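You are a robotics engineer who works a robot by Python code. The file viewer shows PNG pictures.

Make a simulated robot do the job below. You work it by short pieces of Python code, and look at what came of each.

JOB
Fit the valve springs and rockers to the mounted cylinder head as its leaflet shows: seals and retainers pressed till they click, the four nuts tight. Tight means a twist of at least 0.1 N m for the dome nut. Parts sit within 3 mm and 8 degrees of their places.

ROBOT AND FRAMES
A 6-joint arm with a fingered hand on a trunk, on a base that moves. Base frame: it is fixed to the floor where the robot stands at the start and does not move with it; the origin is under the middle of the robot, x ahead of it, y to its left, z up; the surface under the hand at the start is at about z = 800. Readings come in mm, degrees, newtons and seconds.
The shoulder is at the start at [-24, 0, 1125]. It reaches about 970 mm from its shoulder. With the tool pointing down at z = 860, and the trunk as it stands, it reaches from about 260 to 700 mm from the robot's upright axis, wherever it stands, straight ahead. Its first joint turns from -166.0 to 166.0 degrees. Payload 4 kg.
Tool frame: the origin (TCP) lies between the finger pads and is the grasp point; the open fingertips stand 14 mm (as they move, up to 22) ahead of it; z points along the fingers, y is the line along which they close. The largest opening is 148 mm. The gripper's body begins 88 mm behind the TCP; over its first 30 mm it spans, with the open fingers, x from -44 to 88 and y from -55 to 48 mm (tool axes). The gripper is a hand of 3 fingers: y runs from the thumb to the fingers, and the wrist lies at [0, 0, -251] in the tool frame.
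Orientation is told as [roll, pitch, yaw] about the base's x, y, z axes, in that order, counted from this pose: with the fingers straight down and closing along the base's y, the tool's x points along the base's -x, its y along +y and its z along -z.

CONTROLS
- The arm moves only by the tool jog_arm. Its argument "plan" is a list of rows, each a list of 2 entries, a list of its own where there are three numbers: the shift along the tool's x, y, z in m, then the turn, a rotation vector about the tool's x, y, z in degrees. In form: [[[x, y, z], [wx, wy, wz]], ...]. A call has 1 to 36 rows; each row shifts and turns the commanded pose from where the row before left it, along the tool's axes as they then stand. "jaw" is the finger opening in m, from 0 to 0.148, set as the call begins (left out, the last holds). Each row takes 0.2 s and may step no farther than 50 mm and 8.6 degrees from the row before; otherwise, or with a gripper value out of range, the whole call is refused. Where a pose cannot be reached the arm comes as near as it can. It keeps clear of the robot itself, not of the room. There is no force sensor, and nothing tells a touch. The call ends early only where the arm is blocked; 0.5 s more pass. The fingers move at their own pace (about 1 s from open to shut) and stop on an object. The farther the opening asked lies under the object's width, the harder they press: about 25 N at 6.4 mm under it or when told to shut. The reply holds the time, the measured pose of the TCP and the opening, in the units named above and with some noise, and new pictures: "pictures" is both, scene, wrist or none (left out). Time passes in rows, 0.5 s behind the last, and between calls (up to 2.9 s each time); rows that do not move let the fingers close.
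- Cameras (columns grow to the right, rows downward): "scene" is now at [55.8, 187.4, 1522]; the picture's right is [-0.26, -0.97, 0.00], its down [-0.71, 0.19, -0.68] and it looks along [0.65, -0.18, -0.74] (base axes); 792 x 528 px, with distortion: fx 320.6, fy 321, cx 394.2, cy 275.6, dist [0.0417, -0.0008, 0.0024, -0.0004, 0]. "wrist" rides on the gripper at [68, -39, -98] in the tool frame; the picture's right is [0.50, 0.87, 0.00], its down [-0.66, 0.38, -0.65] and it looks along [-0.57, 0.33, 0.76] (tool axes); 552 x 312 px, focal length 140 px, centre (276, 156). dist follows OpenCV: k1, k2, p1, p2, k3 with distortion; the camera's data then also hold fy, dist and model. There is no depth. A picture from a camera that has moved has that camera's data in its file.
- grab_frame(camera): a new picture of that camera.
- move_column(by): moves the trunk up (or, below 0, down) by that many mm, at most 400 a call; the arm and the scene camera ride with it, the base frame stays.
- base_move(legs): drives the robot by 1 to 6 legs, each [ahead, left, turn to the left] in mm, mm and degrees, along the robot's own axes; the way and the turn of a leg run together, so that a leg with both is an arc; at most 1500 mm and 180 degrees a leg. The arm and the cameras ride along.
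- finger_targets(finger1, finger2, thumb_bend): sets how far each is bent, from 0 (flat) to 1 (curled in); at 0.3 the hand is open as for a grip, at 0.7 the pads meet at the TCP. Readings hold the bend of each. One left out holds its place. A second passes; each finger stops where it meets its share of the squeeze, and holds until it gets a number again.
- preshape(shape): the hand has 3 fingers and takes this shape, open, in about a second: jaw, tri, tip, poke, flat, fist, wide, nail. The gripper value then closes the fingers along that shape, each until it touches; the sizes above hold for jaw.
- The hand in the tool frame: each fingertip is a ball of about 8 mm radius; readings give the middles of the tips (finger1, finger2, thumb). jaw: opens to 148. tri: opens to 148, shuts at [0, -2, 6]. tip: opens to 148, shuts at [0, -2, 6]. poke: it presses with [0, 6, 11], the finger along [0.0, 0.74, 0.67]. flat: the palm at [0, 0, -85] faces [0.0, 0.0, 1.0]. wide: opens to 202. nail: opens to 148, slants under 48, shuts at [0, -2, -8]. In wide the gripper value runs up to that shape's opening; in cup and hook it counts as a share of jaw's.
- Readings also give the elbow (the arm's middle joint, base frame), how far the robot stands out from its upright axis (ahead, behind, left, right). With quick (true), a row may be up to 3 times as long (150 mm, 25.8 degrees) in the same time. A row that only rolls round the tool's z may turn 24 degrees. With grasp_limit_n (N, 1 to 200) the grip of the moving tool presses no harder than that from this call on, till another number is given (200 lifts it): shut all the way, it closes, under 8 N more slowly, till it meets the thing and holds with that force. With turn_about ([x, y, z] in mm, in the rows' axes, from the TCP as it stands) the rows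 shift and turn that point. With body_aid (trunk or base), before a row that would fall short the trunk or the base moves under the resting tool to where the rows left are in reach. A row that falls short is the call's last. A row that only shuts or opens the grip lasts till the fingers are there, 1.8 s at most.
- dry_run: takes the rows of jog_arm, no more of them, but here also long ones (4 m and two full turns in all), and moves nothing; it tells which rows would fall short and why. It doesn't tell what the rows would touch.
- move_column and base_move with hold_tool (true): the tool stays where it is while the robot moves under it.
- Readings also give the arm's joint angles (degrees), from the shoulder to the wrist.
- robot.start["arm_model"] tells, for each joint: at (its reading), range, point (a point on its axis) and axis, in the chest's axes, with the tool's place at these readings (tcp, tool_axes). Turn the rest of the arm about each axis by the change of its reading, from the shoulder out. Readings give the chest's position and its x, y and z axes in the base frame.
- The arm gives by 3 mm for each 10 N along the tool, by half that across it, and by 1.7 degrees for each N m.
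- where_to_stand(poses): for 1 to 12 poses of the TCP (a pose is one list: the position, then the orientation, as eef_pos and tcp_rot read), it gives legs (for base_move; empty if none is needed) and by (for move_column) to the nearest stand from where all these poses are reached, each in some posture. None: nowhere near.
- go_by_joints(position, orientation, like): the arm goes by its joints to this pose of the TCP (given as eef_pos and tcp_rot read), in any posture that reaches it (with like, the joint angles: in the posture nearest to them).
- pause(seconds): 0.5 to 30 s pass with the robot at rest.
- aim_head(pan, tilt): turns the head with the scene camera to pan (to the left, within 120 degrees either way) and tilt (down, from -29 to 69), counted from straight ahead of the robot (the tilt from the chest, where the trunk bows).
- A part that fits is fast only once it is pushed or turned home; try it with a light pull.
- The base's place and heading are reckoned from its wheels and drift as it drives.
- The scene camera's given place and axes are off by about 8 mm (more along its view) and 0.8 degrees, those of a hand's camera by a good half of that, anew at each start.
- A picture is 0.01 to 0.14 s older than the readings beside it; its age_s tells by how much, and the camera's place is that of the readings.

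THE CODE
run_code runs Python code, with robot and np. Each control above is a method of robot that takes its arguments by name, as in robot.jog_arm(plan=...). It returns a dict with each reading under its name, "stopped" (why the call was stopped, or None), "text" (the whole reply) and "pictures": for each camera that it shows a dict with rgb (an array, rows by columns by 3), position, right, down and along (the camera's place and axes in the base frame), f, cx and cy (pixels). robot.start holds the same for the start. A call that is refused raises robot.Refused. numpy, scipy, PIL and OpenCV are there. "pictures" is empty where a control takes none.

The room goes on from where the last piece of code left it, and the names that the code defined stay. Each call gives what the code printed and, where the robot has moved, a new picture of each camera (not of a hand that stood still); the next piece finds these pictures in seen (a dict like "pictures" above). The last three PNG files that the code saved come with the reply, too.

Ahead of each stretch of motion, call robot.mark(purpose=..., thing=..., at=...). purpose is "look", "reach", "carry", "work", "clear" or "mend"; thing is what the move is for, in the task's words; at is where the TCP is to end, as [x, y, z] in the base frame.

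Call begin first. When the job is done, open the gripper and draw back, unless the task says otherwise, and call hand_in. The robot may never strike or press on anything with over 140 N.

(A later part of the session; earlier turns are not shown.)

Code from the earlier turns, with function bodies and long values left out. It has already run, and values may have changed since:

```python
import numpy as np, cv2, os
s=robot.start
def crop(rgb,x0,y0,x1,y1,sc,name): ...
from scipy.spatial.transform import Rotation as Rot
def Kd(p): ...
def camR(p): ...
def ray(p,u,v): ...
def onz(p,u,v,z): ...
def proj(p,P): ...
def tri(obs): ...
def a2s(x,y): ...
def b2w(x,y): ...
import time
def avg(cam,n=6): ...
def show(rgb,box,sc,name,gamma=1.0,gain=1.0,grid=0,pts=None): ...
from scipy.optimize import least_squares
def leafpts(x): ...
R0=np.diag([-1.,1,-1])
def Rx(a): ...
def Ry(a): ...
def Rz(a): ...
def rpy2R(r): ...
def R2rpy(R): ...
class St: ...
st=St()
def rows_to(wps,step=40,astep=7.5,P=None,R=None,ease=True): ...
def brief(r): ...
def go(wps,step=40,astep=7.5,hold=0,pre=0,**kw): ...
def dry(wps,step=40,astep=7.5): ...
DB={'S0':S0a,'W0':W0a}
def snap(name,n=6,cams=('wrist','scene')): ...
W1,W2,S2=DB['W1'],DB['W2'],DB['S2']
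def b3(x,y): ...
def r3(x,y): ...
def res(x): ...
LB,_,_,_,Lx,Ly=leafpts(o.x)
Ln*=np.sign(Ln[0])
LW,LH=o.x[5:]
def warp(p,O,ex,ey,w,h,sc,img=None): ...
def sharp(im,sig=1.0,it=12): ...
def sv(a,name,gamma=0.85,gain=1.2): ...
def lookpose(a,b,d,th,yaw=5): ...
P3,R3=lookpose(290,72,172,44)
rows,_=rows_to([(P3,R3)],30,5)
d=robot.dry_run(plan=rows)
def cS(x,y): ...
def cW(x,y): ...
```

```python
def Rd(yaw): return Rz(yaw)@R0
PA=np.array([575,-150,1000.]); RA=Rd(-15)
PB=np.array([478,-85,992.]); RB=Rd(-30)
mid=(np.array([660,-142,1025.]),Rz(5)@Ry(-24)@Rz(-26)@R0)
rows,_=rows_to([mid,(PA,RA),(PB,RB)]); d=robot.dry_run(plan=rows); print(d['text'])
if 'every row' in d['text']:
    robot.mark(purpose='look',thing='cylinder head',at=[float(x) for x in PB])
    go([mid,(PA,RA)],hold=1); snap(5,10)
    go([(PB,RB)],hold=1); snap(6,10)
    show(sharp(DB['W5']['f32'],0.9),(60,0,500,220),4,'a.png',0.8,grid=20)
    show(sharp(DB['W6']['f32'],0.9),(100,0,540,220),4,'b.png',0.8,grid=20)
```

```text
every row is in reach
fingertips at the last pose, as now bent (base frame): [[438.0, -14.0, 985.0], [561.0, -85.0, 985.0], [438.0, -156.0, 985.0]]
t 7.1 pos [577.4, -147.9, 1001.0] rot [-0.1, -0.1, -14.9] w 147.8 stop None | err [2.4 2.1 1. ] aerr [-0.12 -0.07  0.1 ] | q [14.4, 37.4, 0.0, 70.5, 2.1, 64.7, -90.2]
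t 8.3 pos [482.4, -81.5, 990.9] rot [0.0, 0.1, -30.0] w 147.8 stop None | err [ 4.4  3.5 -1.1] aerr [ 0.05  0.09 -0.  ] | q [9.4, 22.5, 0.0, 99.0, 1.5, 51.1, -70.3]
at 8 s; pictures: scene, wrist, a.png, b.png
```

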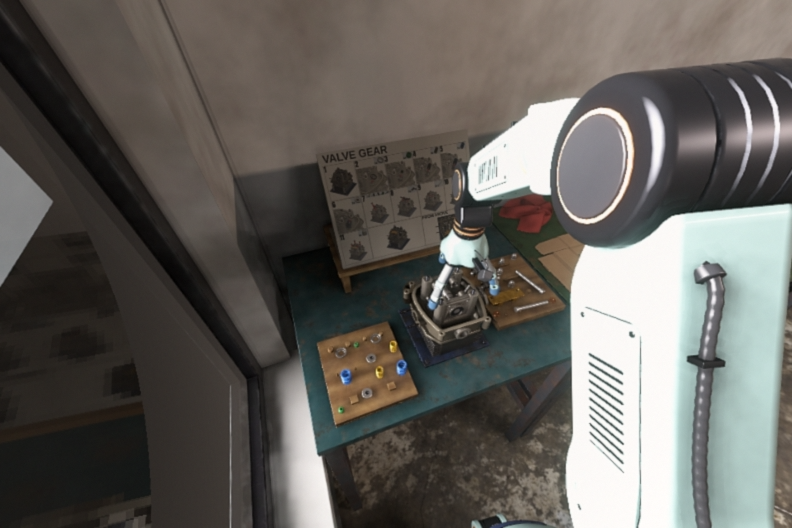

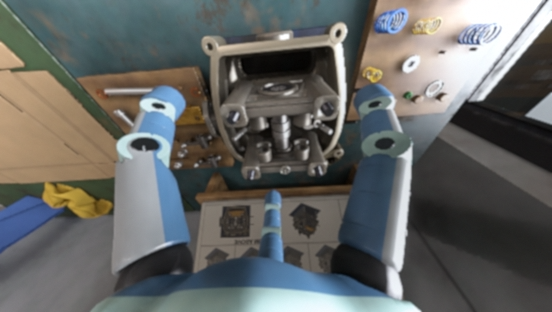

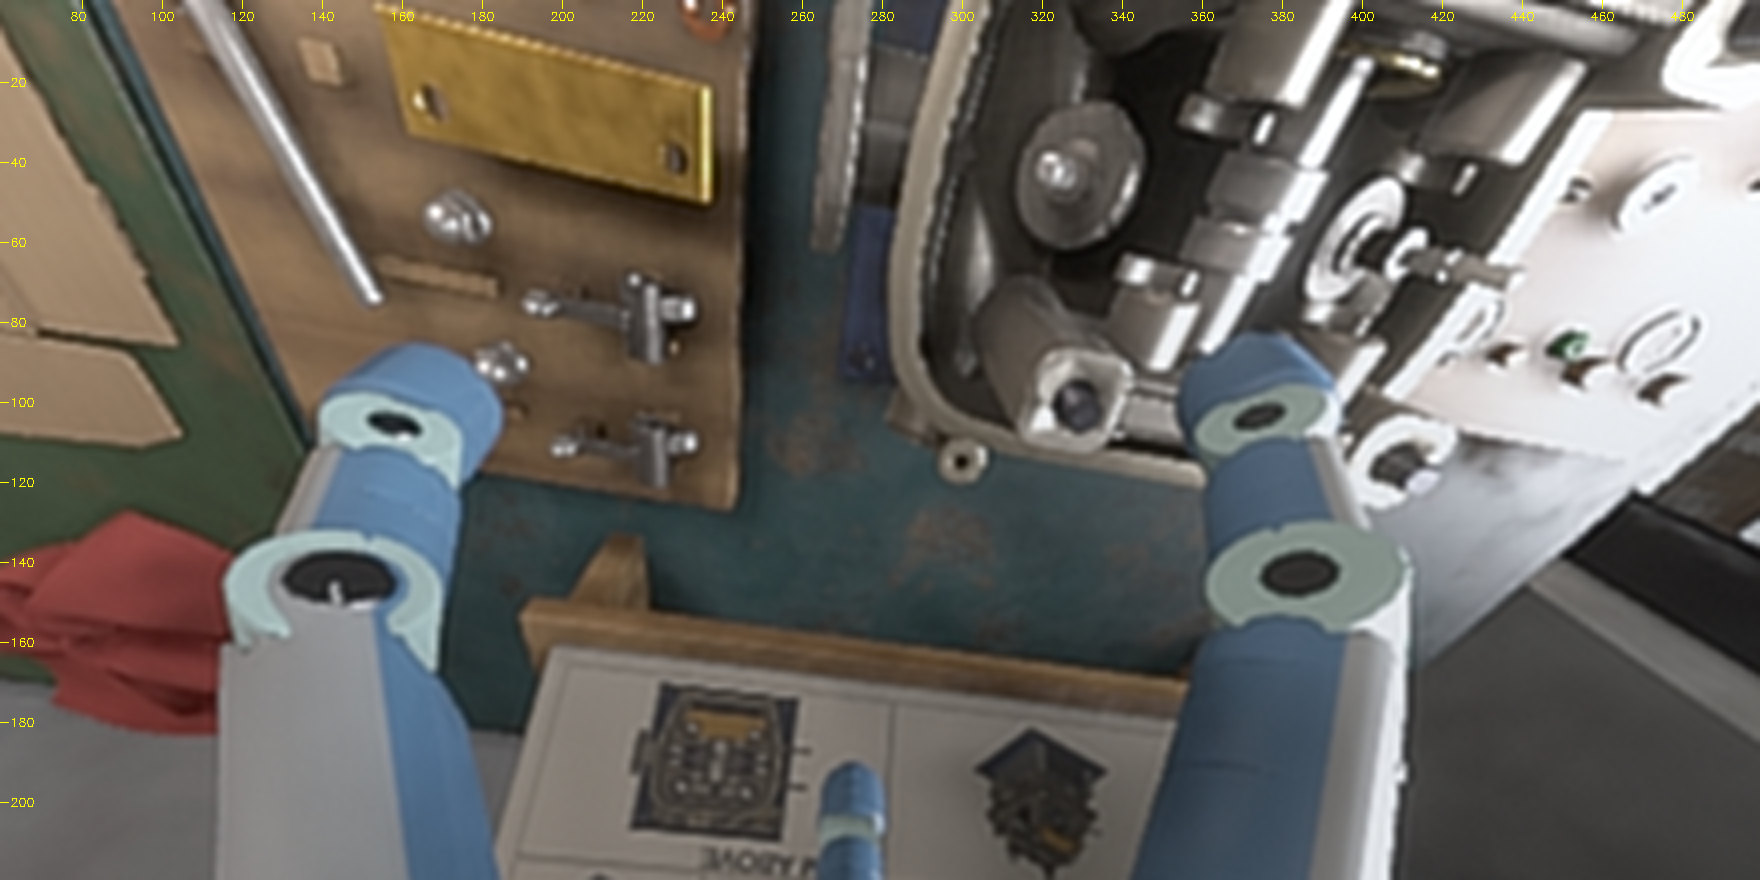

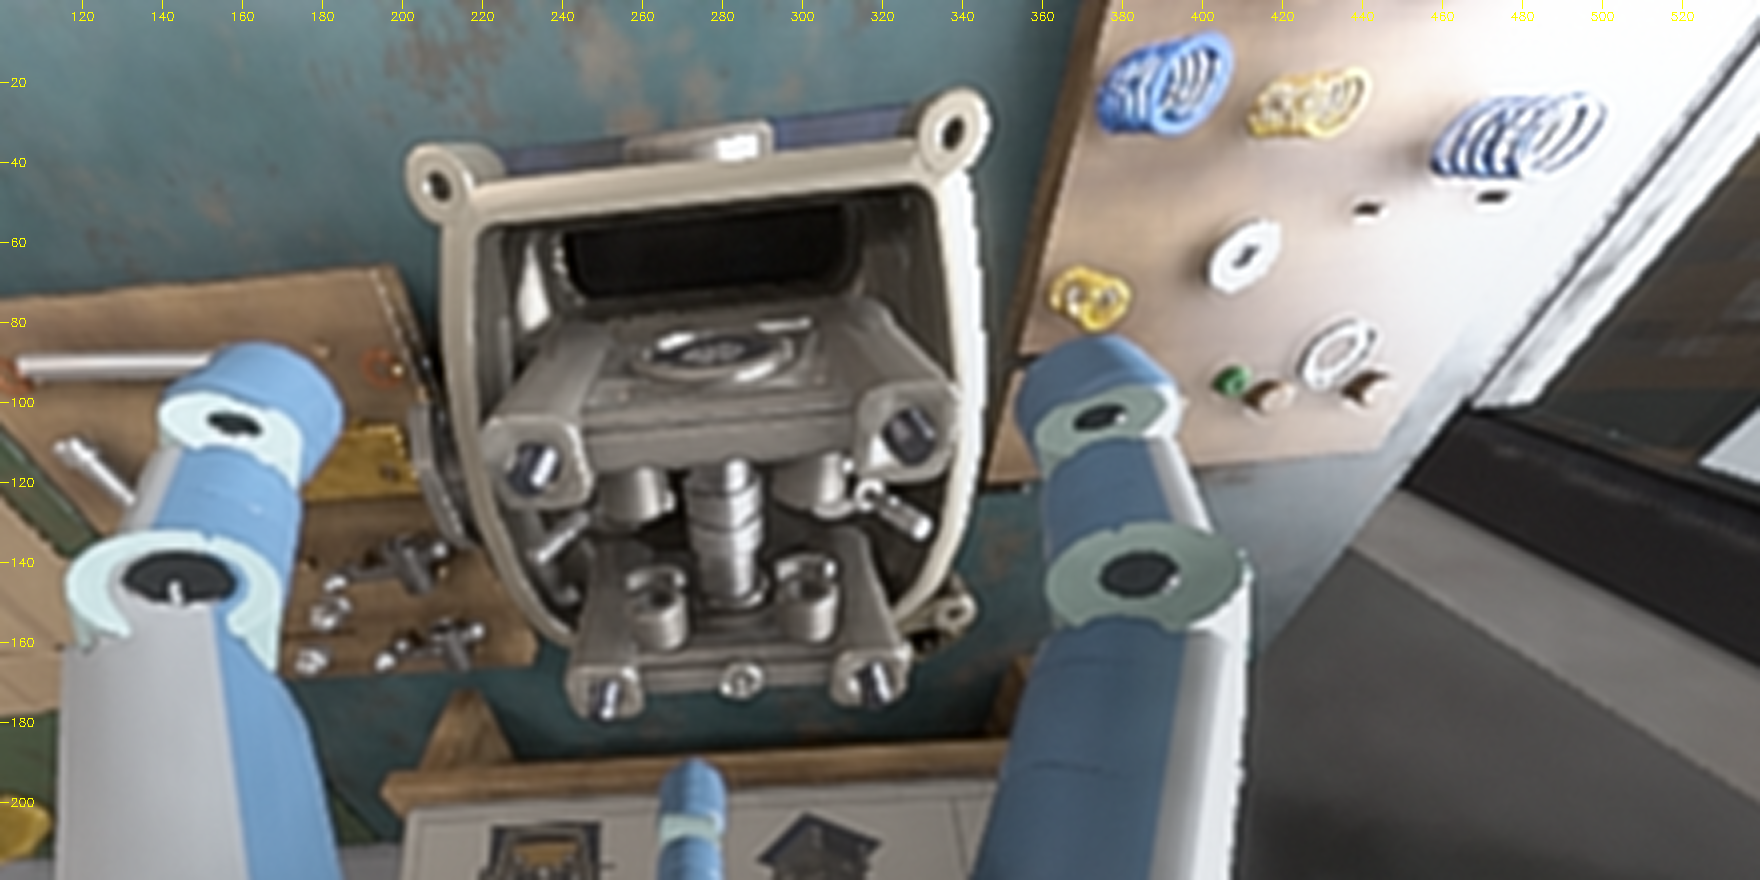

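```python
ks=[k for k in DB if k[0]=='W']
offs=[];rots=[]
for k in ks:
    p=DB[k]; Pm=np.array(p['state']['eef_pos']); Rm=rpy2R(p['state']['tcp_rot'])
    offs.append(Rm.T@(p['position']-Pm)); rots.append(Rm.T@camR(p))
MT=np.mean(offs,0); MR=Rot.from_matrix(rots).mean().as_matrix(); print(MT,np.std(offs,0),MR.T)
def tcp_of(p):
    R=camR(p)@MR.T; return np.array(p['position'])-R@MT,R
for k in ks:
    p=DB[k]; P,R=tcp_of(p); Pc,Rc=p['cmd']
    print(k,'cam-cmd',P-Pc,np.degrees(Rot.from_matrix(R@Rc.T).as_rotvec()),'meas-cam',np.array(p['state']['eef_pos'])-P)
am=s['arm_model']
def fk(q,state):
    T=np.eye(4)
    for a,a0,pt,ax in zip(q,am['at'],am['point'],am['axis']):
        ax=np.array(ax,float)
        if np.linalg.norm(ax)<0.5: continue
        R=Rot.from_rotvec(ax/np.linalg.norm(ax)*np.radians(a-a0)).as_matrix(); M=np.eye(4); M[:3,:3]=R; M[:3,3]=np.array(pt)-R@pt; T=T@M
    C=np.array(state['chest axes']).T
    return np.array(state['chest position'])+C@(T[:3,:3]@am['tcp']+T[:3,3]), C@T[:3,:3]@np.array(am['tool_axes']).T
for k in ks:
    p=DB[k]; P,R=fk(p['state']['joint angles'],p['state']); print(k,'fk-cam',P-tcp_of(p)[0],'fk-cmd',P-p['cmd'][0])
```

```text
[ 68.32 -37.88 -97.28] [0.94 0.4  0.87] [[ 0.5   0.87 -0.  ]
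 [-0.66  0.38 -0.65]
 [-0.57  0.33  0.76]]
W0 cam-cmd [1.76 0.22 0.27] [-0.02 -0.05  0.07] meas-cam [-1.76 -0.22 -0.27]
W1 cam-cmd [ 0.01 -0.93  0.02] [0.13 0.17 0.08] meas-cam [ 0.2  -0.42 -0.08]
W2 cam-cmd [ 2.13 -0.02 -2.7 ] [0.   0.43 0.26] meas-cam [-0.72  0.82  0.19]
W3 cam-cmd [ 2.34  0.29 -0.82] [-0.09  0.19 -0.11] meas-cam [-1.11  0.21  0.98]
W4 cam-cmd [ 2.52 -0.   -0.77] [ 0.04  0.08 -0.07] meas-cam [ 0.1  -0.3   1.08]
W5 cam-cmd [2.43 2.54 2.01] [-0.02 -0.15  0.05] meas-cam [-0.03 -0.44 -1.01]
W6 cam-cmd [3.22 4.2  0.27] [-0.08  0.11  0.06] meas-cam [ 1.18 -0.7  -1.37]
W0 fk-cam [-1.37 -0.13 -1.08] fk-cmd [ 0.39  0.09 -0.81]
W1 fk-cam [ 0.02 -0.31  0.14] fk-cmd [ 0.03 -1.24  0.16]
W2 fk-cam [-0.08 -1.1   0.6 ] fk-cmd [ 2.05 -1.12 -2.1 ]
W3 fk-cam [-0.51  0.13  0.32] fk-cmd [ 1.83  0.42 -0.5 ]
W4 fk-cam [-0.1   0.51  0.51] fk-cmd [ 2.41  0.51 -0.27]
W5 fk-cam [-0.49 -1.9  -1.14] fk-cmd [1.94 0.64 0.87]
W6 fk-cam [ 0.49 -0.71 -0.18] fk-cmd [3.71 3.48 0.09]
at 8 s; pictures: none, as the robot has not moved
```

```python
HM=np.ones((312,552),np.uint8)
for poly in ([(135,105),(150,82),(175,82),(190,100),(180,160),(195,240),(200,262),(255,250),(258,185),(286,185),(290,250),(328,258),(335,225),(357,140),(350,95),(365,80),(395,82),(402,110),(418,135),(418,270),(430,312),(80,312),(108,275),(110,140)],):
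    cv2.fillPoly(HM,[np.array(poly,np.int32)],0)
SMASK={}
def smask(k):
    # scene: pixels that agree with the median of the still views
    return None
def gray(p): return cv2.cvtColor(p['f32'].astype(np.float32),cv2.COLOR_RGB2GRAY)
def hp(g,s1,s2):
    l=np.log(g+8); return cv2.GaussianBlur(l,(0,0),s1)-cv2.GaussianBlur(l,(0,0),s2)
def subpix(m):
    j,i=np.unravel_index(np.argmax(m),m.shape)
    if not(0<j<m.shape[0]-1 and 0<i<m.shape[1]-1): return None
    w=m[j-1:j+2,i-1:i+2]; g=np.array([w[1,2]-w[1,0],w[2,1]-w[0,1]])/2
    H=np.array([[w[1,2]-2*w[1,1]+w[1,0],(w[2,2]-w[2,0]-w[0,2]+w[0,0])/4],[0,w[2,1]-2*w[1,1]+w[0,1]]]); H[1,0]=H[0,1]
    ev=np.linalg.eigvalsh(-H)
    if ev[0]<=0 or ev[0]/ev[1]<0.12: return None
    d=-np.linalg.solve(H,g)
    if abs(d).max()>1.2: return None
    return i+d[0],j+d[1],m[j,i]
def plane_tracks(views,O,ex,ey,w,h,sc,half,srch,s1,s2,stride,thr=0.75,masks={}):
    Wp={};Mk={}
    for k,p in views.items():
        m=masks.get(k,HM if k[0]=='W' else np.ones(p['f32'].shape[:2],np.uint8)).astype(np.float32).copy(); m[:2]=0;m[-2:]=0;m[:,:2]=0;m[:,-2:]=0
        Wp[k]=hp(np.maximum(warp(p,O,ex,ey,w,h,sc,gray(p)),0),s1*sc,s2*sc).astype(np.float32); Mk[k]=warp(p,O,ex,ey,w,h,sc,m)>0.9
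    H=int(half*sc); S=int(srch*sc); tr=[]
    for b in range(H+S,int(h*sc)-H-S,int(stride*sc)):
      for a in range(H+S,int(w*sc)-H-S,int(stride*sc)):
        X=O+(a+.5)/sc*ex+(b+.5)/sc*ey
        ok=[k for k in views if Mk[k][b-H-2:b+H+3,a-H-2:a+H+3].all()]
        if len(ok)<2: continue
        rs={}
        for k in ok:
            q=proj(views[k],[X,X+ex,X+ey]); rs[k]=np.linalg.svd(q[1:]-q[0])[1].min()
        ok=[k for k in ok if rs[k]>0.2]
        if len(ok)<2: continue
        ref=max(ok,key=lambda k:rs[k]); T=Wp[ref][b-H:b+H+1,a-H:a+H+1]
        if T.std()<0.008: continue
        t={ref:proj(views[ref],X)[0]}
        for k in ok:
            if k==ref: continue
            r=subpix(cv2.matchTemplate(Wp[k][b-H-S:b+H+S+1,a-H-S:a+H+S+1],T,cv2.TM_CCOEFF_NORMED))
            if r and r[2]>thr: t[k]=proj(views[k],X+(r[0]-S)/sc*ex+(r[1]-S)/sc*ey)[0]
        if len(t)>1: tr.append((X,t))
    return tr,Wp,Mk
# a scene picture with the arm removed
stack=np.array([DB[k]['f32'] for k in ['S0','S2','S3','S4','S5','S6','S1']]); SM=dict(DB['S2']); SM['f32']=np.sort(stack,0)[2].astype(np.float32); DB['SM']=SM
V={k:DB[k] for k in ['W0','W1','W2','W3','W4','W5','W6','SM']}
trL,WpL,MkL=plane_tracks(V,LB+Ly*LH,Lx,-Ly,LW,LH,1.5,18,12,1.5,8,18)
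trT,WpT,MkT=plane_tracks(V,np.array([800,320,800.]),np.array([0,-1.,0]),np.array([-1.,0,0]),760,540,1.0,22,20,2,10,18,thr=0.7)
print(len(trL),len(trT),{k:(sum(k in t for _,t in trL),sum(k in t for _,t in trT)) for k in V})
ims=[warp(V[k],np.array([800,320,800.]),np.array([0,-1.,0]),np.array([-1.,0,0]),760,540,1.0) for k in ['W0','W1','W6','SM']]
sv(np.vstack([np.hstack(ims[:2]),np.hstack(ims[2:])]),'a.png')
```

```text
229 298 {'W0': (77, 128), 'W1': (154, 177), 'W2': (151, 0), 'W3': (112, 0), 'W4': (141, 0), 'W5': (38, 108), 'W6': (28, 67), 'SM': (37, 226)}
at 8 s; pictures: a.png
```

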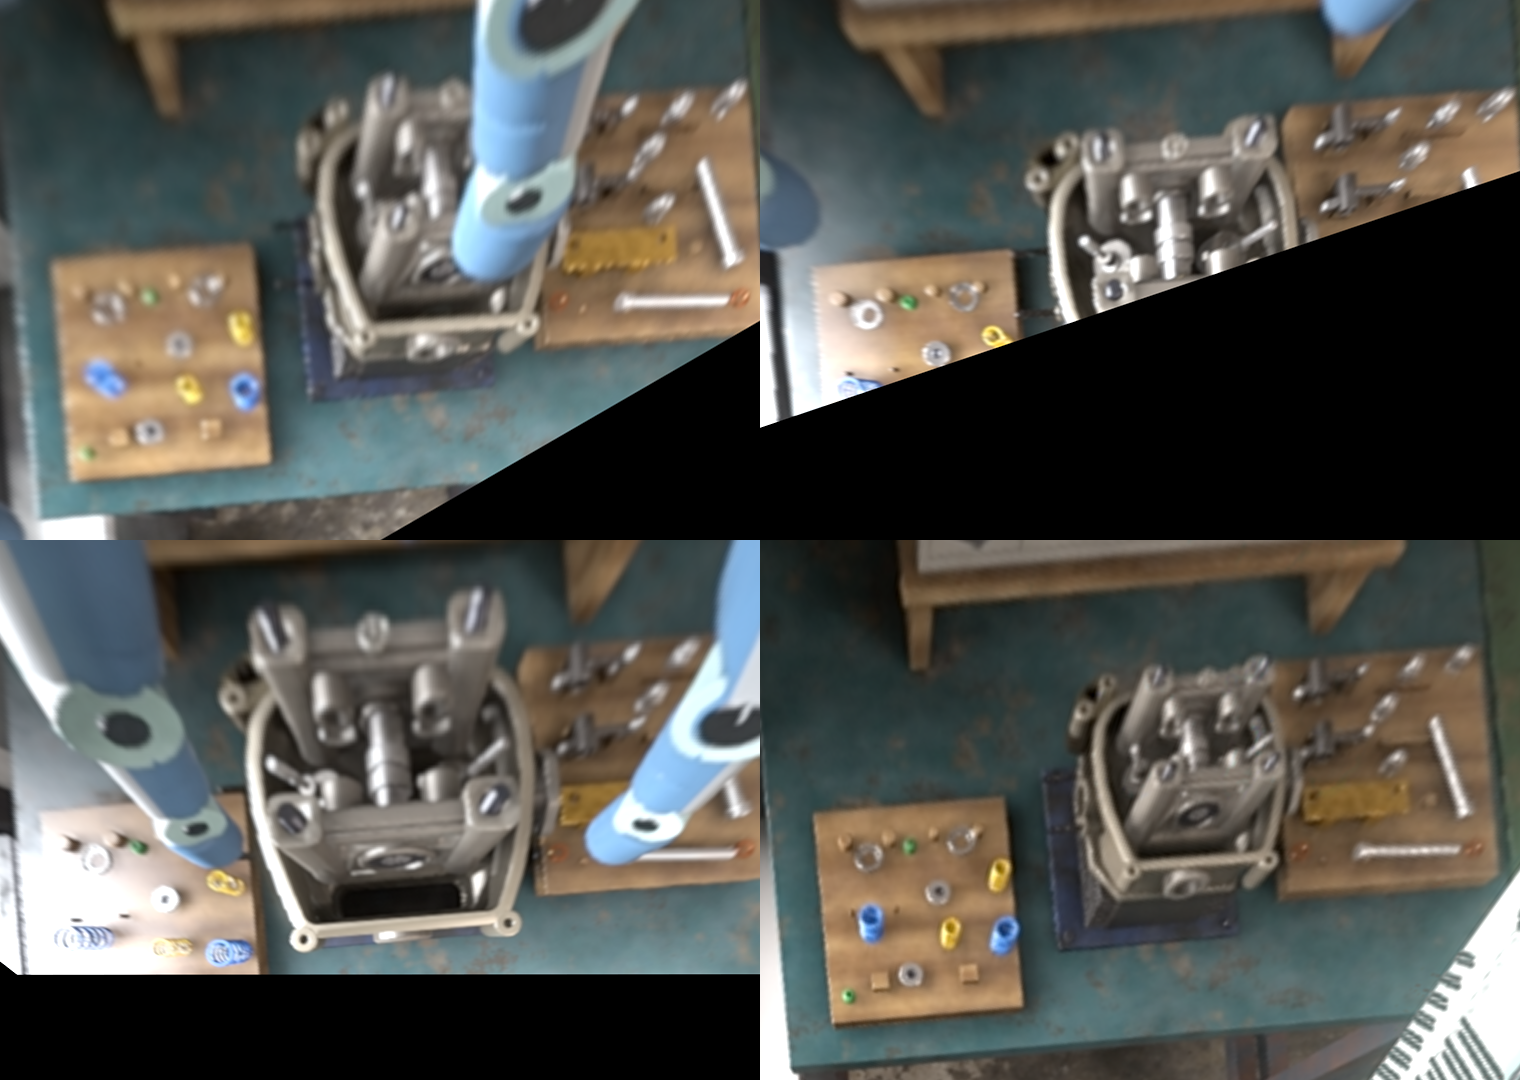

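```python
from scipy.sparse import lil_matrix
CAL={'W':np.zeros(9),'S':np.zeros(9)}; VD={}
def fix(p,kind=None,c=None,vd=None):
    kind=kind or ('S' if 'dist' in p else 'W'); c=CAL[kind] if c is None else c
    q=dict(p); R=camR(p); P=np.array(p['position'],float)+R@c[:3]; R=R@Rot.from_rotvec(np.radians(c[3:6])).as_matrix()
    if vd is not None: P=P+vd[:3]; R=Rot.from_rotvec(np.radians(vd[3:])).as_matrix()@R
    q['position']=P; q['right'],q['down'],q['along']=R.T; q['f']=p['f']*(1+c[6]/100); q['fy']=p.get('fy',p['f'])*(1+c[6]/100); q['cx']=p['cx']+c[7]; q['cy']=p['cy']+c[8]
    return q
def fproj(p,X):
    Xc=(np.atleast_2d(X)-p['position'])@np.array([p['right'],p['down'],p['along']]).T; x=Xc[:,0]/Xc[:,2]; y=Xc[:,1]/Xc[:,2]
    if 'dist' in p:
        d=p['dist']; r2=x*x+y*y; k=1+d[0]*r2+d[1]*r2*r2
        x,y=x*k+2*d[2]*x*y+d[3]*(r2+2*x*x), y*k+d[2]*(r2+2*y*y)+2*d[3]*x*y
    return np.c_[p['f']*x+p['cx'],p.get('fy',p['f'])*y+p['cy']]
def BA(groups,sv_t=0.05,sv_r=0.01,verbose=True,fs=0.25):
    """groups: list of (kind,tracks,normal); kind 'plane','level','free'"""
    names=sorted({k for g in groups for _,t in g[1] for k in t}); nv=len(names)
    X0=np.array([X for g in groups for X,_ in g[1]]); gi=np.array([i for i,g in enumerate(groups) for _ in g[1]]); T=[t for g in groups for _,t in g[1]]
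    obs={k:(np.array([i for i,t in enumerate(T) if k in t]),np.array([t[k] for t in T if k in t])) for k in names}
    ng=len(groups); nc=18+6*nv+3*ng; N=len(X0)
    cen=[X0[gi==i].mean(0) for i in range(ng)]
    def f(x):
        X=x[nc:].reshape(-1,3); out=[]
        for j,k in enumerate(names):
            c=x[:9] if k[0]=='W' else x[9:18]
            out.append((fproj(fix(DB[k],k[0],c,x[18+6*j:24+6*j]),X[obs[k][0]])-obs[k][1]).ravel())
        for i,g in enumerate(groups):
            a=x[18+6*nv+3*i:21+6*nv+3*i]; D=X[gi==i]-cen[i]
            if g[0]=='free': out.append(np.zeros(len(D))); continue
            n=np.array(g[2],float); e1=np.cross(n,[0.3,1,0.1]); e1/=np.linalg.norm(e1); e2=np.cross(n,e1)
            if g[0]=='plane': n=n+a[1]/100*e1+a[2]/100*e2
            out.append((D@n-a[0])*1.0)
        sg=np.r_[[4,4,4,.5,.5,.5,0.1,.7,.7],[8,8,10,.8,.8,.8,0.3,1.5,1.5],np.tile([sv_t]*3+[sv_r]*3,nv),[100]*(3*ng)]
        out.append(x[:nc]/sg*0.2)
        return np.concatenate(out)
    x0=np.r_[CAL['W'],CAL['S'],np.zeros(6*nv+3*ng),X0.ravel()]
    m=len(f(x0)); J=lil_matrix((m,len(x0)),dtype=int); r=0
    for j,k in enumerate(names):
        for i in obs[k][0]:
            c0=0 if k[0]=='W' else 9
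            J[r:r+2,c0:c0+9]=1; J[r:r+2,18+6*j:24+6*j]=1; J[r:r+2,nc+3*i:nc+3*i+3]=1; r+=2
    for i in range(N):
        J[r,18+6*nv+3*gi[i]:21+6*nv+3*gi[i]]=1; J[r,nc+3*i:nc+3*i+3]=1; r+=1
    for i in range(nc): J[r+i,i]=1
    from scipy.optimize._numdiff import approx_derivative, group_columns
    from scipy.sparse.linalg import splu
    import scipy.sparse as sp
    J=J.tocsr(); grp=group_columns(J); x=x0.copy(); nobs=sum(2*len(o[0]) for o in obs.values())
    for it in range(22):
        r_=f(x); Jx=approx_derivative(f,x,method='2-point',abs_step=1e-4,sparsity=(J,grp),f0=r_)
        e=np.hypot(r_[:nobs:2],r_[1:nobs:2]); sc=max(fs,3*0.7**it); w=np.ones(m); w[:nobs]=np.repeat(1/(1+(e/sc)**2),2)
        Hm=(Jx.T@sp.diags(w)@Jx+1e-6*sp.eye(len(x))).tocsc(); lu=splu(Hm); x=x-lu.solve(Jx.T@(w*r_))
    r_=f(x); e=np.hypot(r_[:nobs:2],r_[1:nobs:2]); sd=np.array([np.sqrt(lu.solve(np.eye(len(x),1,-i).ravel())[i]) for i in range(18)])*0.2
    if verbose:
        print('W',x[:9],'\n +-',sd[:9]); print('S',x[9:18],'\n +-',sd[9:]); i=0
        for j,k in enumerate(names):
            n=len(obs[k][0]); print(k,n,'med',np.median(e[i:i+n]).round(2),'vd',x[18+6*j:24+6*j]); i+=n
        for i,g in enumerate(groups): print(g[0],cen[i],x[18+6*nv+3*i:21+6*nv+3*i])
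    return x[:9],x[9:18],{k:x[18+6*j:24+6*j] for j,k in enumerate(names)},x[nc:].reshape(-1,3)
def ontable(X):
    x,y=X[:2]
    if x>720 or x<300+(280-y)*0.09 or y>270 or y<-400: return False
    if y>30 and x<575: return False
    if -235<y<130 and 375<x<735: return False
    if y<-170 and x>420: return False
    if x>650 and 110<y<200: return False
    return True
trT2=[t for t in trT if ontable(t[0])]; print(len(trT2))
t=time.time(); cw,cs,vd,X=BA([('plane',trL,Ln),('level',trT2,[0,0,1])]); print(time.time()-t)
cw2,cs2,vd2,X=BA([('plane',trL,Ln),('level',trT2,[0,0,1])],0.7,0.07)
```

```text
53
W [ 7.52  2.4   0.02 -0.09 -0.42  0.63  0.17 -0.87 -0.3 ] 
 +- [0.81 0.42 0.27 0.06 0.03 0.02 0.07 0.13 0.15]
S [ -3.93  -4.9  -12.24   0.56   0.41   0.66  -0.08  -0.36  -0.19] 
 +- [2.1  3.38 2.47 0.3  0.15 0.05 0.29 0.98 1.  ]
SM 90 med 0.09 vd [-0.  0.  0. -0. -0. -0.]
W0 103 med 0.12 vd [ 0.01 -0.01  0.04 -0.01 -0.02  0.  ]
W1 183 med 0.14 vd [-0.01  0.12 -0.09  0.01  0.03  0.03]
W2 151 med 0.09 vd [-0.03 -0.13  0.06 -0.   -0.01 -0.03]
W3 112 med 0.12 vd [-0.01 -0.06 -0.26  0.    0.03 -0.01]
W4 141 med 0.12 vd [ 0.04  0.18  0.28 -0.   -0.04  0.03]
W5 38 med 0.23 vd [-0.   -0.12 -0.04 -0.02  0.01 -0.02]
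W6 31 med 0.13 vd [-0.01  0.02  0.    0.   -0.    0.  ]
plane [ 777.38  -55.33 1018.53] [-4.27  0.01  0.47]
level [500.41  65.24 800.  ] [2.21 0.   0.  ]
3.4114959239959717
W [ 4.69  1.56  0.54 -0.06 -0.38  0.69  0.03 -0.4  -0.39] 
 +- [2.08 0.96 0.98 0.16 0.08 0.1  0.09 0.19 0.18]
S [ 3.23 -4.18 -9.53  0.51  0.31  0.73  0.01  0.39  0.62] 
 +- [2.95 3.57 3.1  0.32 0.21 0.13 0.29 1.08 1.07]
SM 90 med 0.09 vd [-0.01 -0.02  0.06  0.   -0.   -0.01]
W0 103 med 0.12 vd [-0.45  0.03  0.28 -0.05  0.01  0.01]
W1 183 med 0.11 vd [ 0.73  0.26 -0.47  0.06  0.07  0.03]
W2 151 med 0.08 vd [-0.07 -0.36  0.35 -0.02  0.02 -0.05]
W3 112 med 0.1 vd [-0.22 -0.27 -0.59  0.09  0.01  0.02]
W4 141 med 0.07 vd [-0.15  0.42  0.49 -0.06 -0.1  -0.01]
W5 38 med 0.08 vd [-0.26 -0.43 -0.1  -0.04  0.01  0.02]
W6 31 med 0.14 vd [ 0.43  0.37 -0.02  0.02 -0.05 -0.  ]
plane [ 777.38  -55.33 1018.53] [-4.65  0.13  0.35]
level [500.41  65.24 800.  ] [2.7 0.  0. ]
at 8 s; pictures: none, as the robot has not moved
```

```python
CAL['W'],CAL['S'],VD=cw2,cs2,vd2
def C(k): return fix(DB[k],k[0],None,VD.get(k))
def SH(k):
    if 'sh' not in DB[k]: DB[k]['sh']=sharp(DB[k]['f32'],0.9 if k[0]=='W' else 0.7,10)
    return DB[k]['sh']
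show(SH('W5'),(300,0,470,130),10,'a.png',0.8,grid=10)
show(SH('W6'),(200,20,350,185),9,'b.png',0.8,grid=10)
show(SH('W1'),(175,0,300,95),12,'c.png',0.8,grid=10)
```

```text
at 8 s; pictures: a.png, b.png, c.png
```

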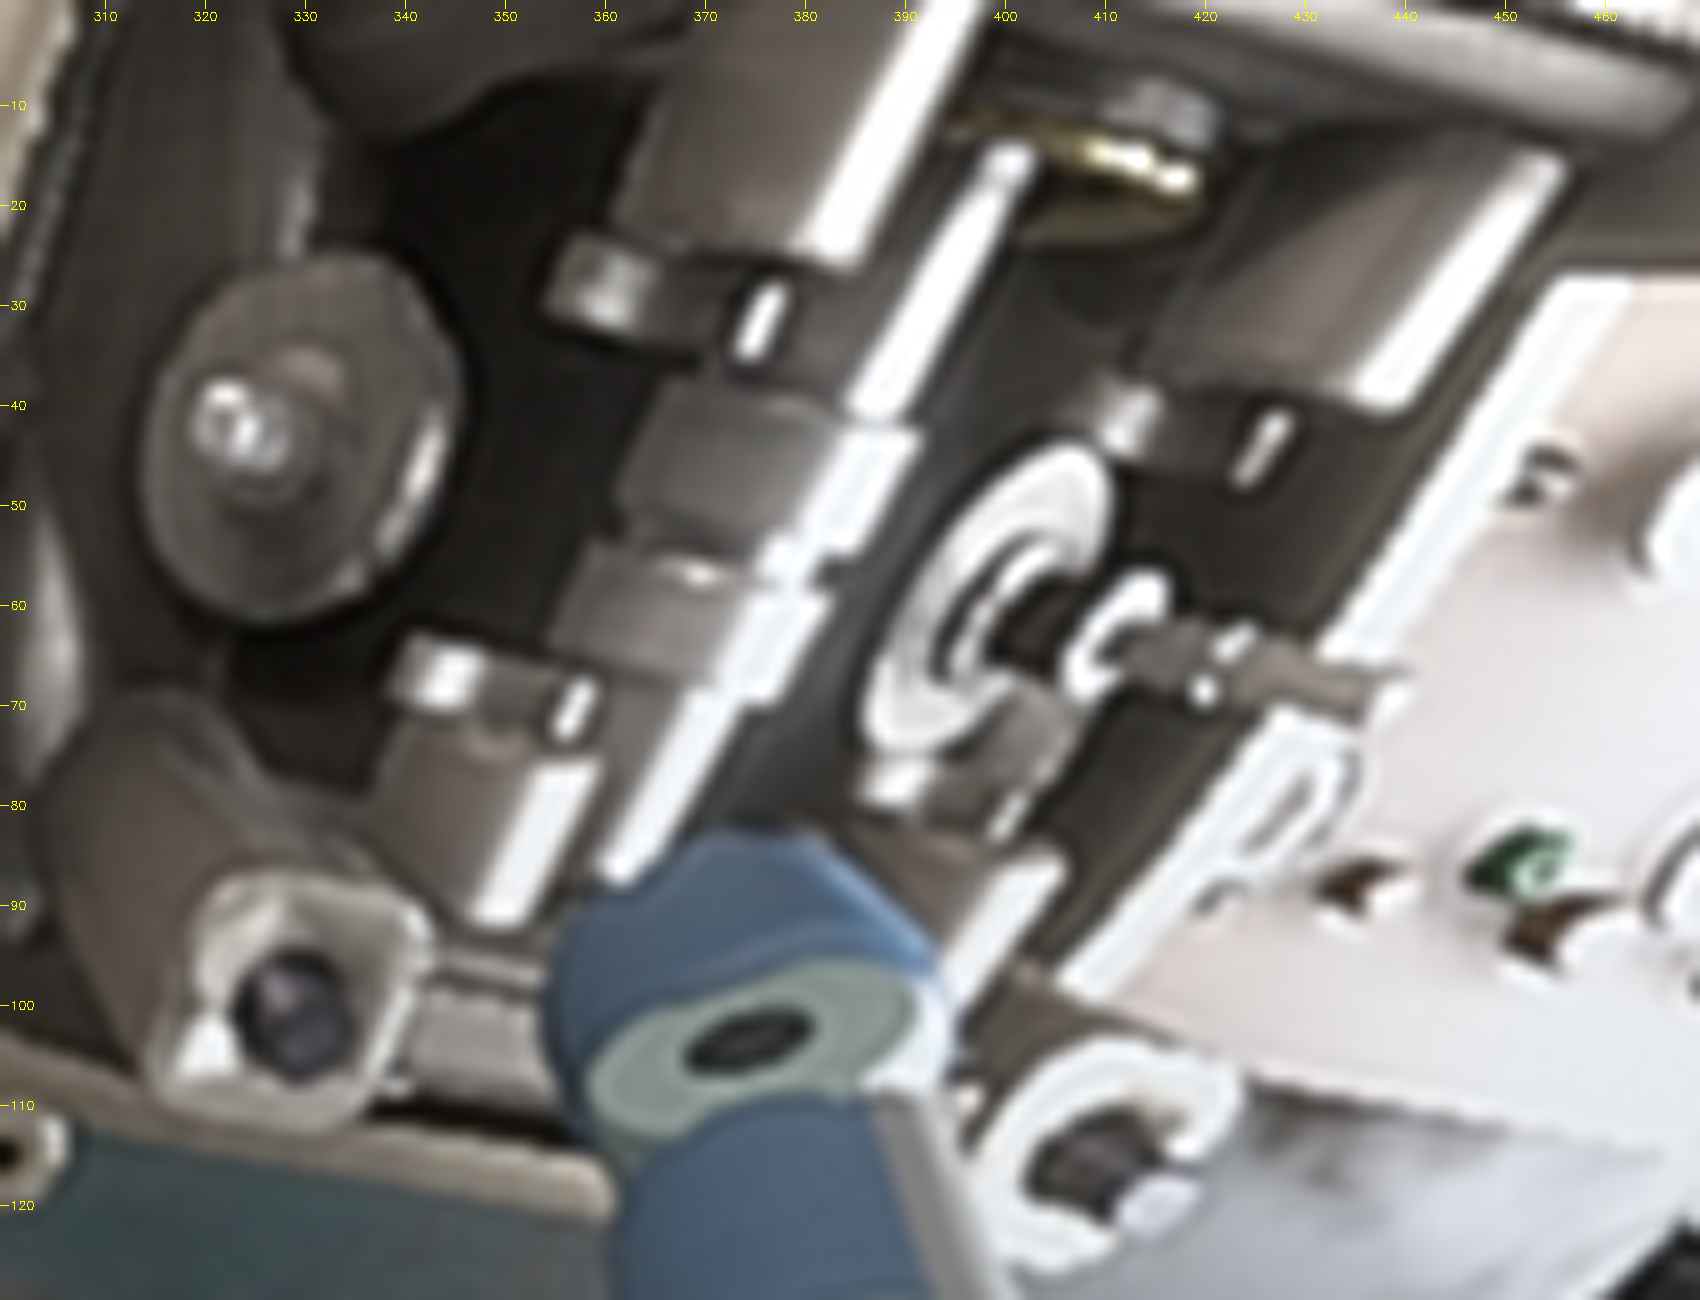

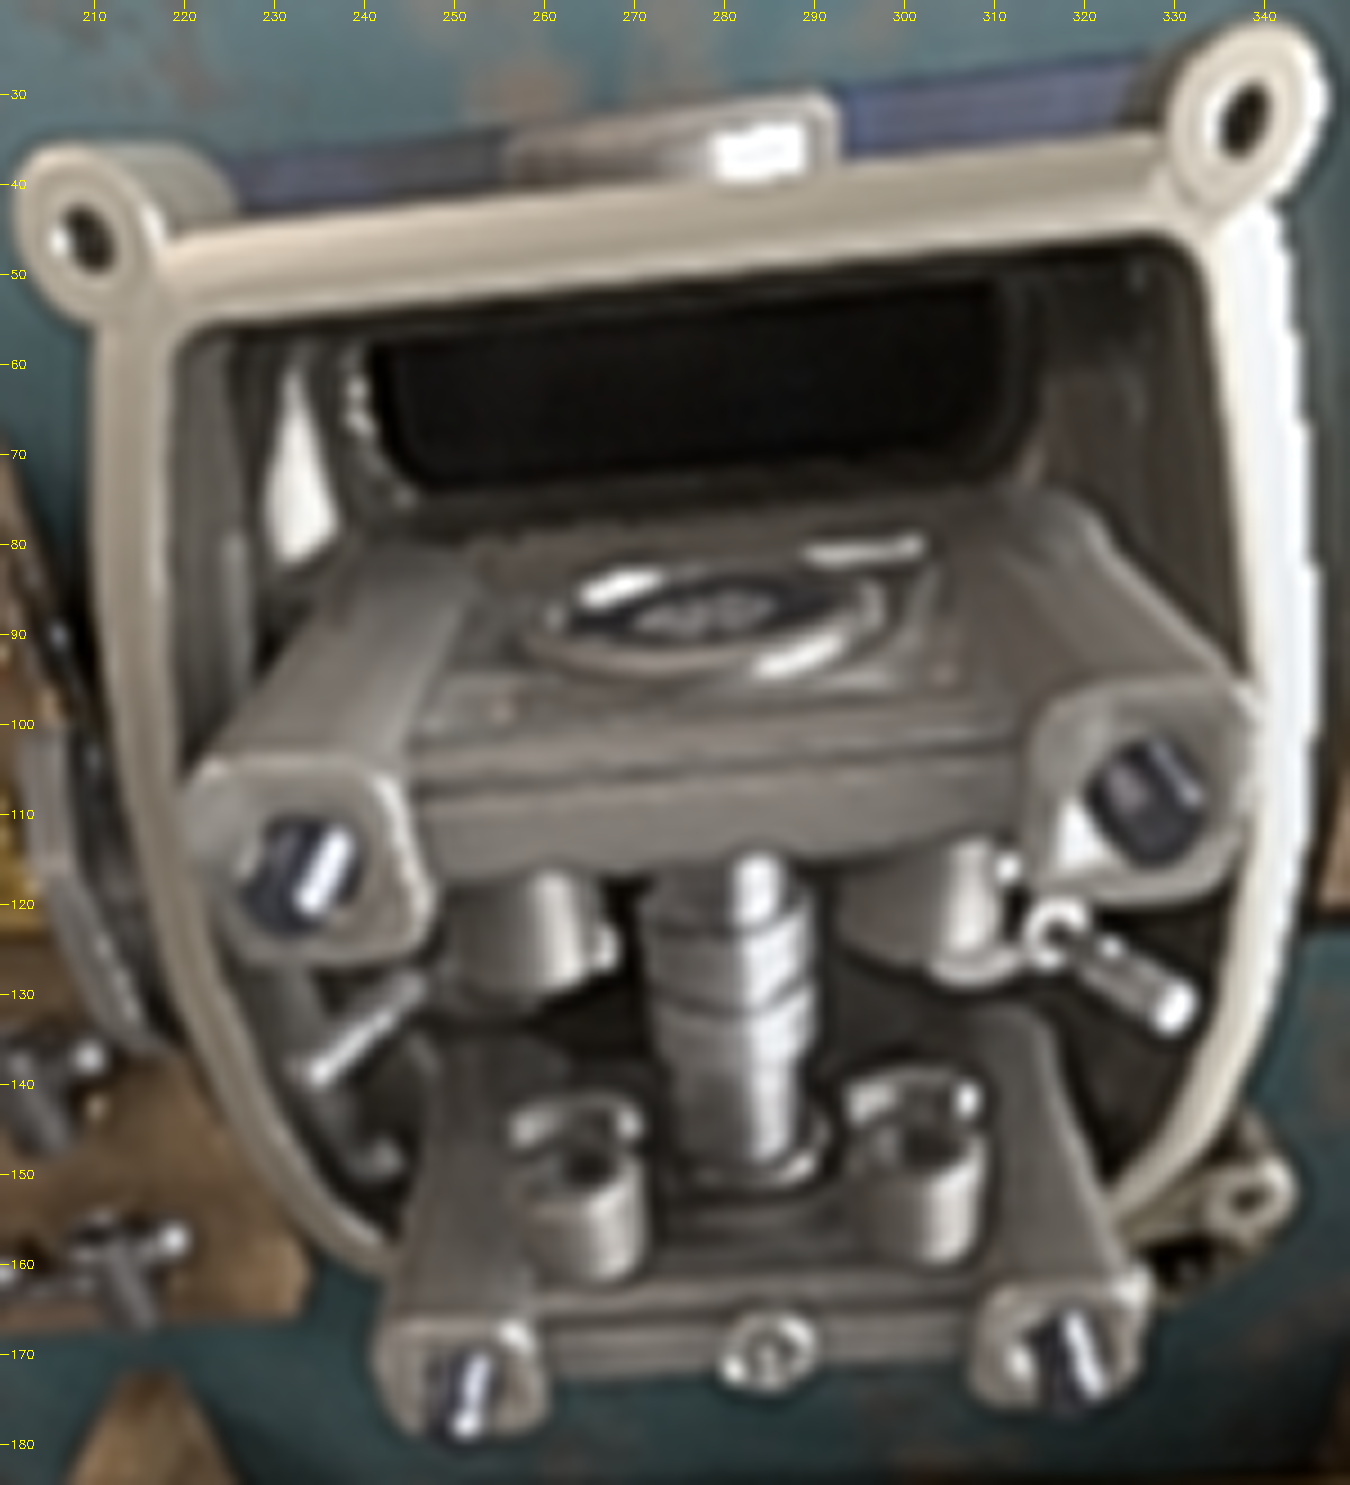

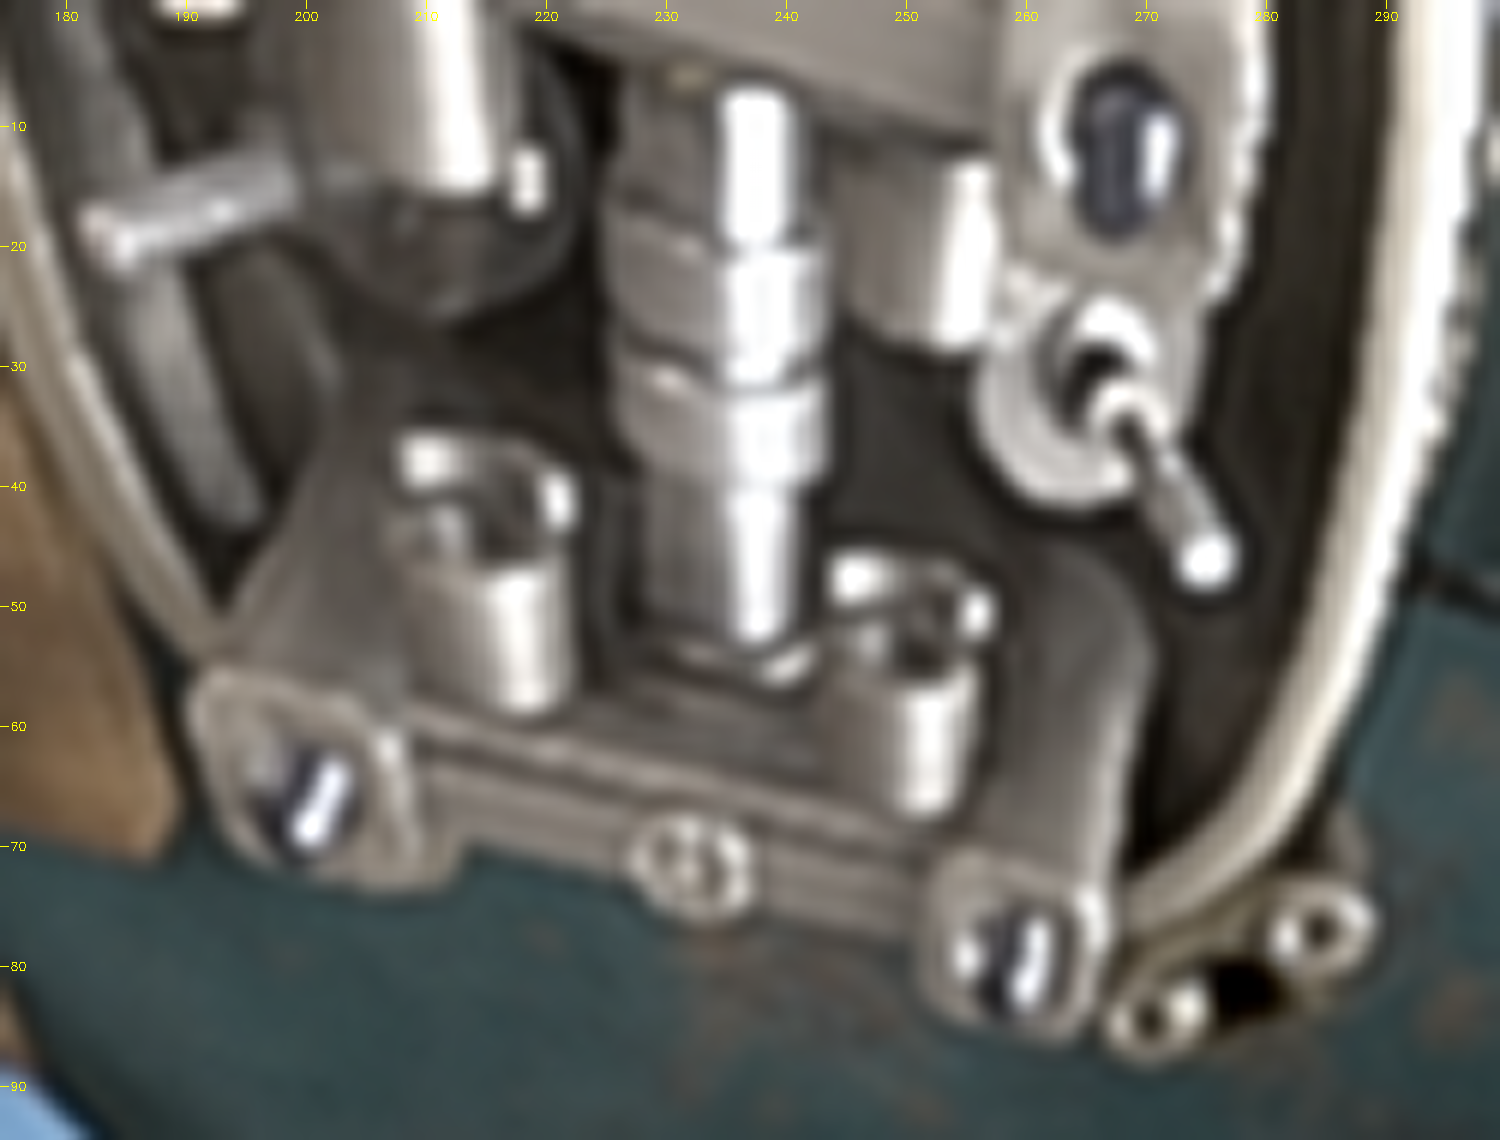

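```python
def mk(x0,y0,sc): return lambda x,y:(x0+(x+.5)/sc-.5,y0+(y+.5)/sc-.5)
f5,f6,f1=mk(300,0,10),mk(200,20,9),mk(175,0,12)
def T(**kw):
    obs=[(C(k),*v) for k,v in kw.items()]
    X,_=tri(obs)
    o=least_squares(lambda X:np.concatenate([(fproj(p,X)[0]-[u,v]) for p,u,v in obs]),X)
    return o.x,o.fun
pts={
'valveL tip':dict(W5=f5(1392,690),W6=f6(1172,1008),W1=f1(1205,560),SM=cS(322,432)),
'valveR tip':dict(W5=f5(222,410),W6=f6(318,1072),W1=f1(108,238),SM=cS(745,305)),
'padL':dict(W5=f5(985,598),W1=f1(1080,385),SM=cS(362,512)),
'guideL top':dict(W5=f5(1118,634),W6=f6(1057,932),W1=f1(1125,415)),
'studFR top':dict(W5=f5(298,1032),W6=f6(466,1412),W1=f1(300,822),SM=cS(622,140)),
'studFL top':dict(W5=f5(1155,1205),W6=f6(1075,1385),W1=f1(1018,985),SM=cS(318,222)),
'studNL top':dict(W6=f6(1158,822),W1=f1(1120,180),SM=cS(457,460)),
'studNR top':dict(W6=f6(285,893),SM=cS(778,365)),
'far mid':dict(W6=f6(768,1355),W1=f1(692,868),SM=cS(470,205)),
'earNL':dict(W6=f6(1246,120),SM=cS(468,787)),
'earNR':dict(W6=f6(87,240),SM=cS(929,638)),
'earFL':dict(W6=f6(1245,1197),W1=f1(1320,930),SM=cS(117,362)),
'holeL':dict(W6=f6(943,672),SM=cS(545,515)),
'holeR':dict(W6=f6(503,708),SM=cS(725,457)),
'camend':dict(W6=f6(705,612),SM=cS(617,562)),
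'bossFR hole':dict(W6=f6(585,1165),SM=cS(585,285)),
'bossFL hole':dict(W6=f6(922,1147),W1=f1(920,640),SM=cS(415,342)),
}
for k,v in pts.items(): print(k,*T(**v))
show(SH('W6'),(360,0,520,115),9,'a.png',1.5,grid=10)
show(SH('W1'),(300,0,440,85),10,'b.png',1.3,grid=10)
```

```text
valveL tip [488.35 -14.08 954.05] [-0.01  0.33  0.29  0.01 -0.13 -0.59  0.16 -0.35]
valveR tip [ 496.58 -123.73  952.88] [ 0.57  0.84 -0.75 -0.38 -0.33 -0.4  -0.24  0.36]
padL [490.03 -29.02 919.84] [ 0.17  1.25  0.57 -1.64  0.8  -1.16]
guideL top [488.95 -23.84 931.96] [-0.05 -0.34 -0.19 -0.35  0.12  0.71]
studFR top [ 533.76 -105.39  978.77] [ 0.24  0.48 -0.37 -0.4  -0.   -0.08  0.2   0.18]
studFL top [526.87 -24.97 982.1 ] [-0.34 -1.    0.71  0.15 -0.27  1.02  0.16 -0.21]
studNL top [453.75 -31.13 978.26] [-0.05 -0.02  0.09  0.01  0.05 -0.09]
studNR top [ 462.59 -114.8   972.52] [0.22 0.13 0.63 0.2 ]
far mid [529.15 -64.2  973.66] [ 0.21 -0.17 -0.31  0.08 -0.11 -0.08]
earNL [404.88 -19.11 926.32] [-0.09 -0.1  -0.29 -0.19]
earNR [ 412.7  -135.25  926.69] [-0.06  0.   -0.15  0.04]
earFL [542.26  19.14 926.75] [ 0.22  0.16 -0.41 -0.09 -0.15  0.32]
holeL [444.81 -49.65 963.36] [-0.04 -0.07 -0.16 -0.15]
holeR [445.8  -91.79 968.69] [-0.16 -0.13 -0.53 -0.25]
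camend [446.75 -72.18 934.95] [-0.01 -0.01 -0.03 -0.02]
bossFR hole [510.81 -88.85 955.93] [0.   0.13 0.06 0.25]
bossFL hole [506.62 -43.24 956.31] [ 0.47 -0.87 -0.76  0.56 -0.1  -0.33]
at 8 s; pictures: a.png, b.png
```

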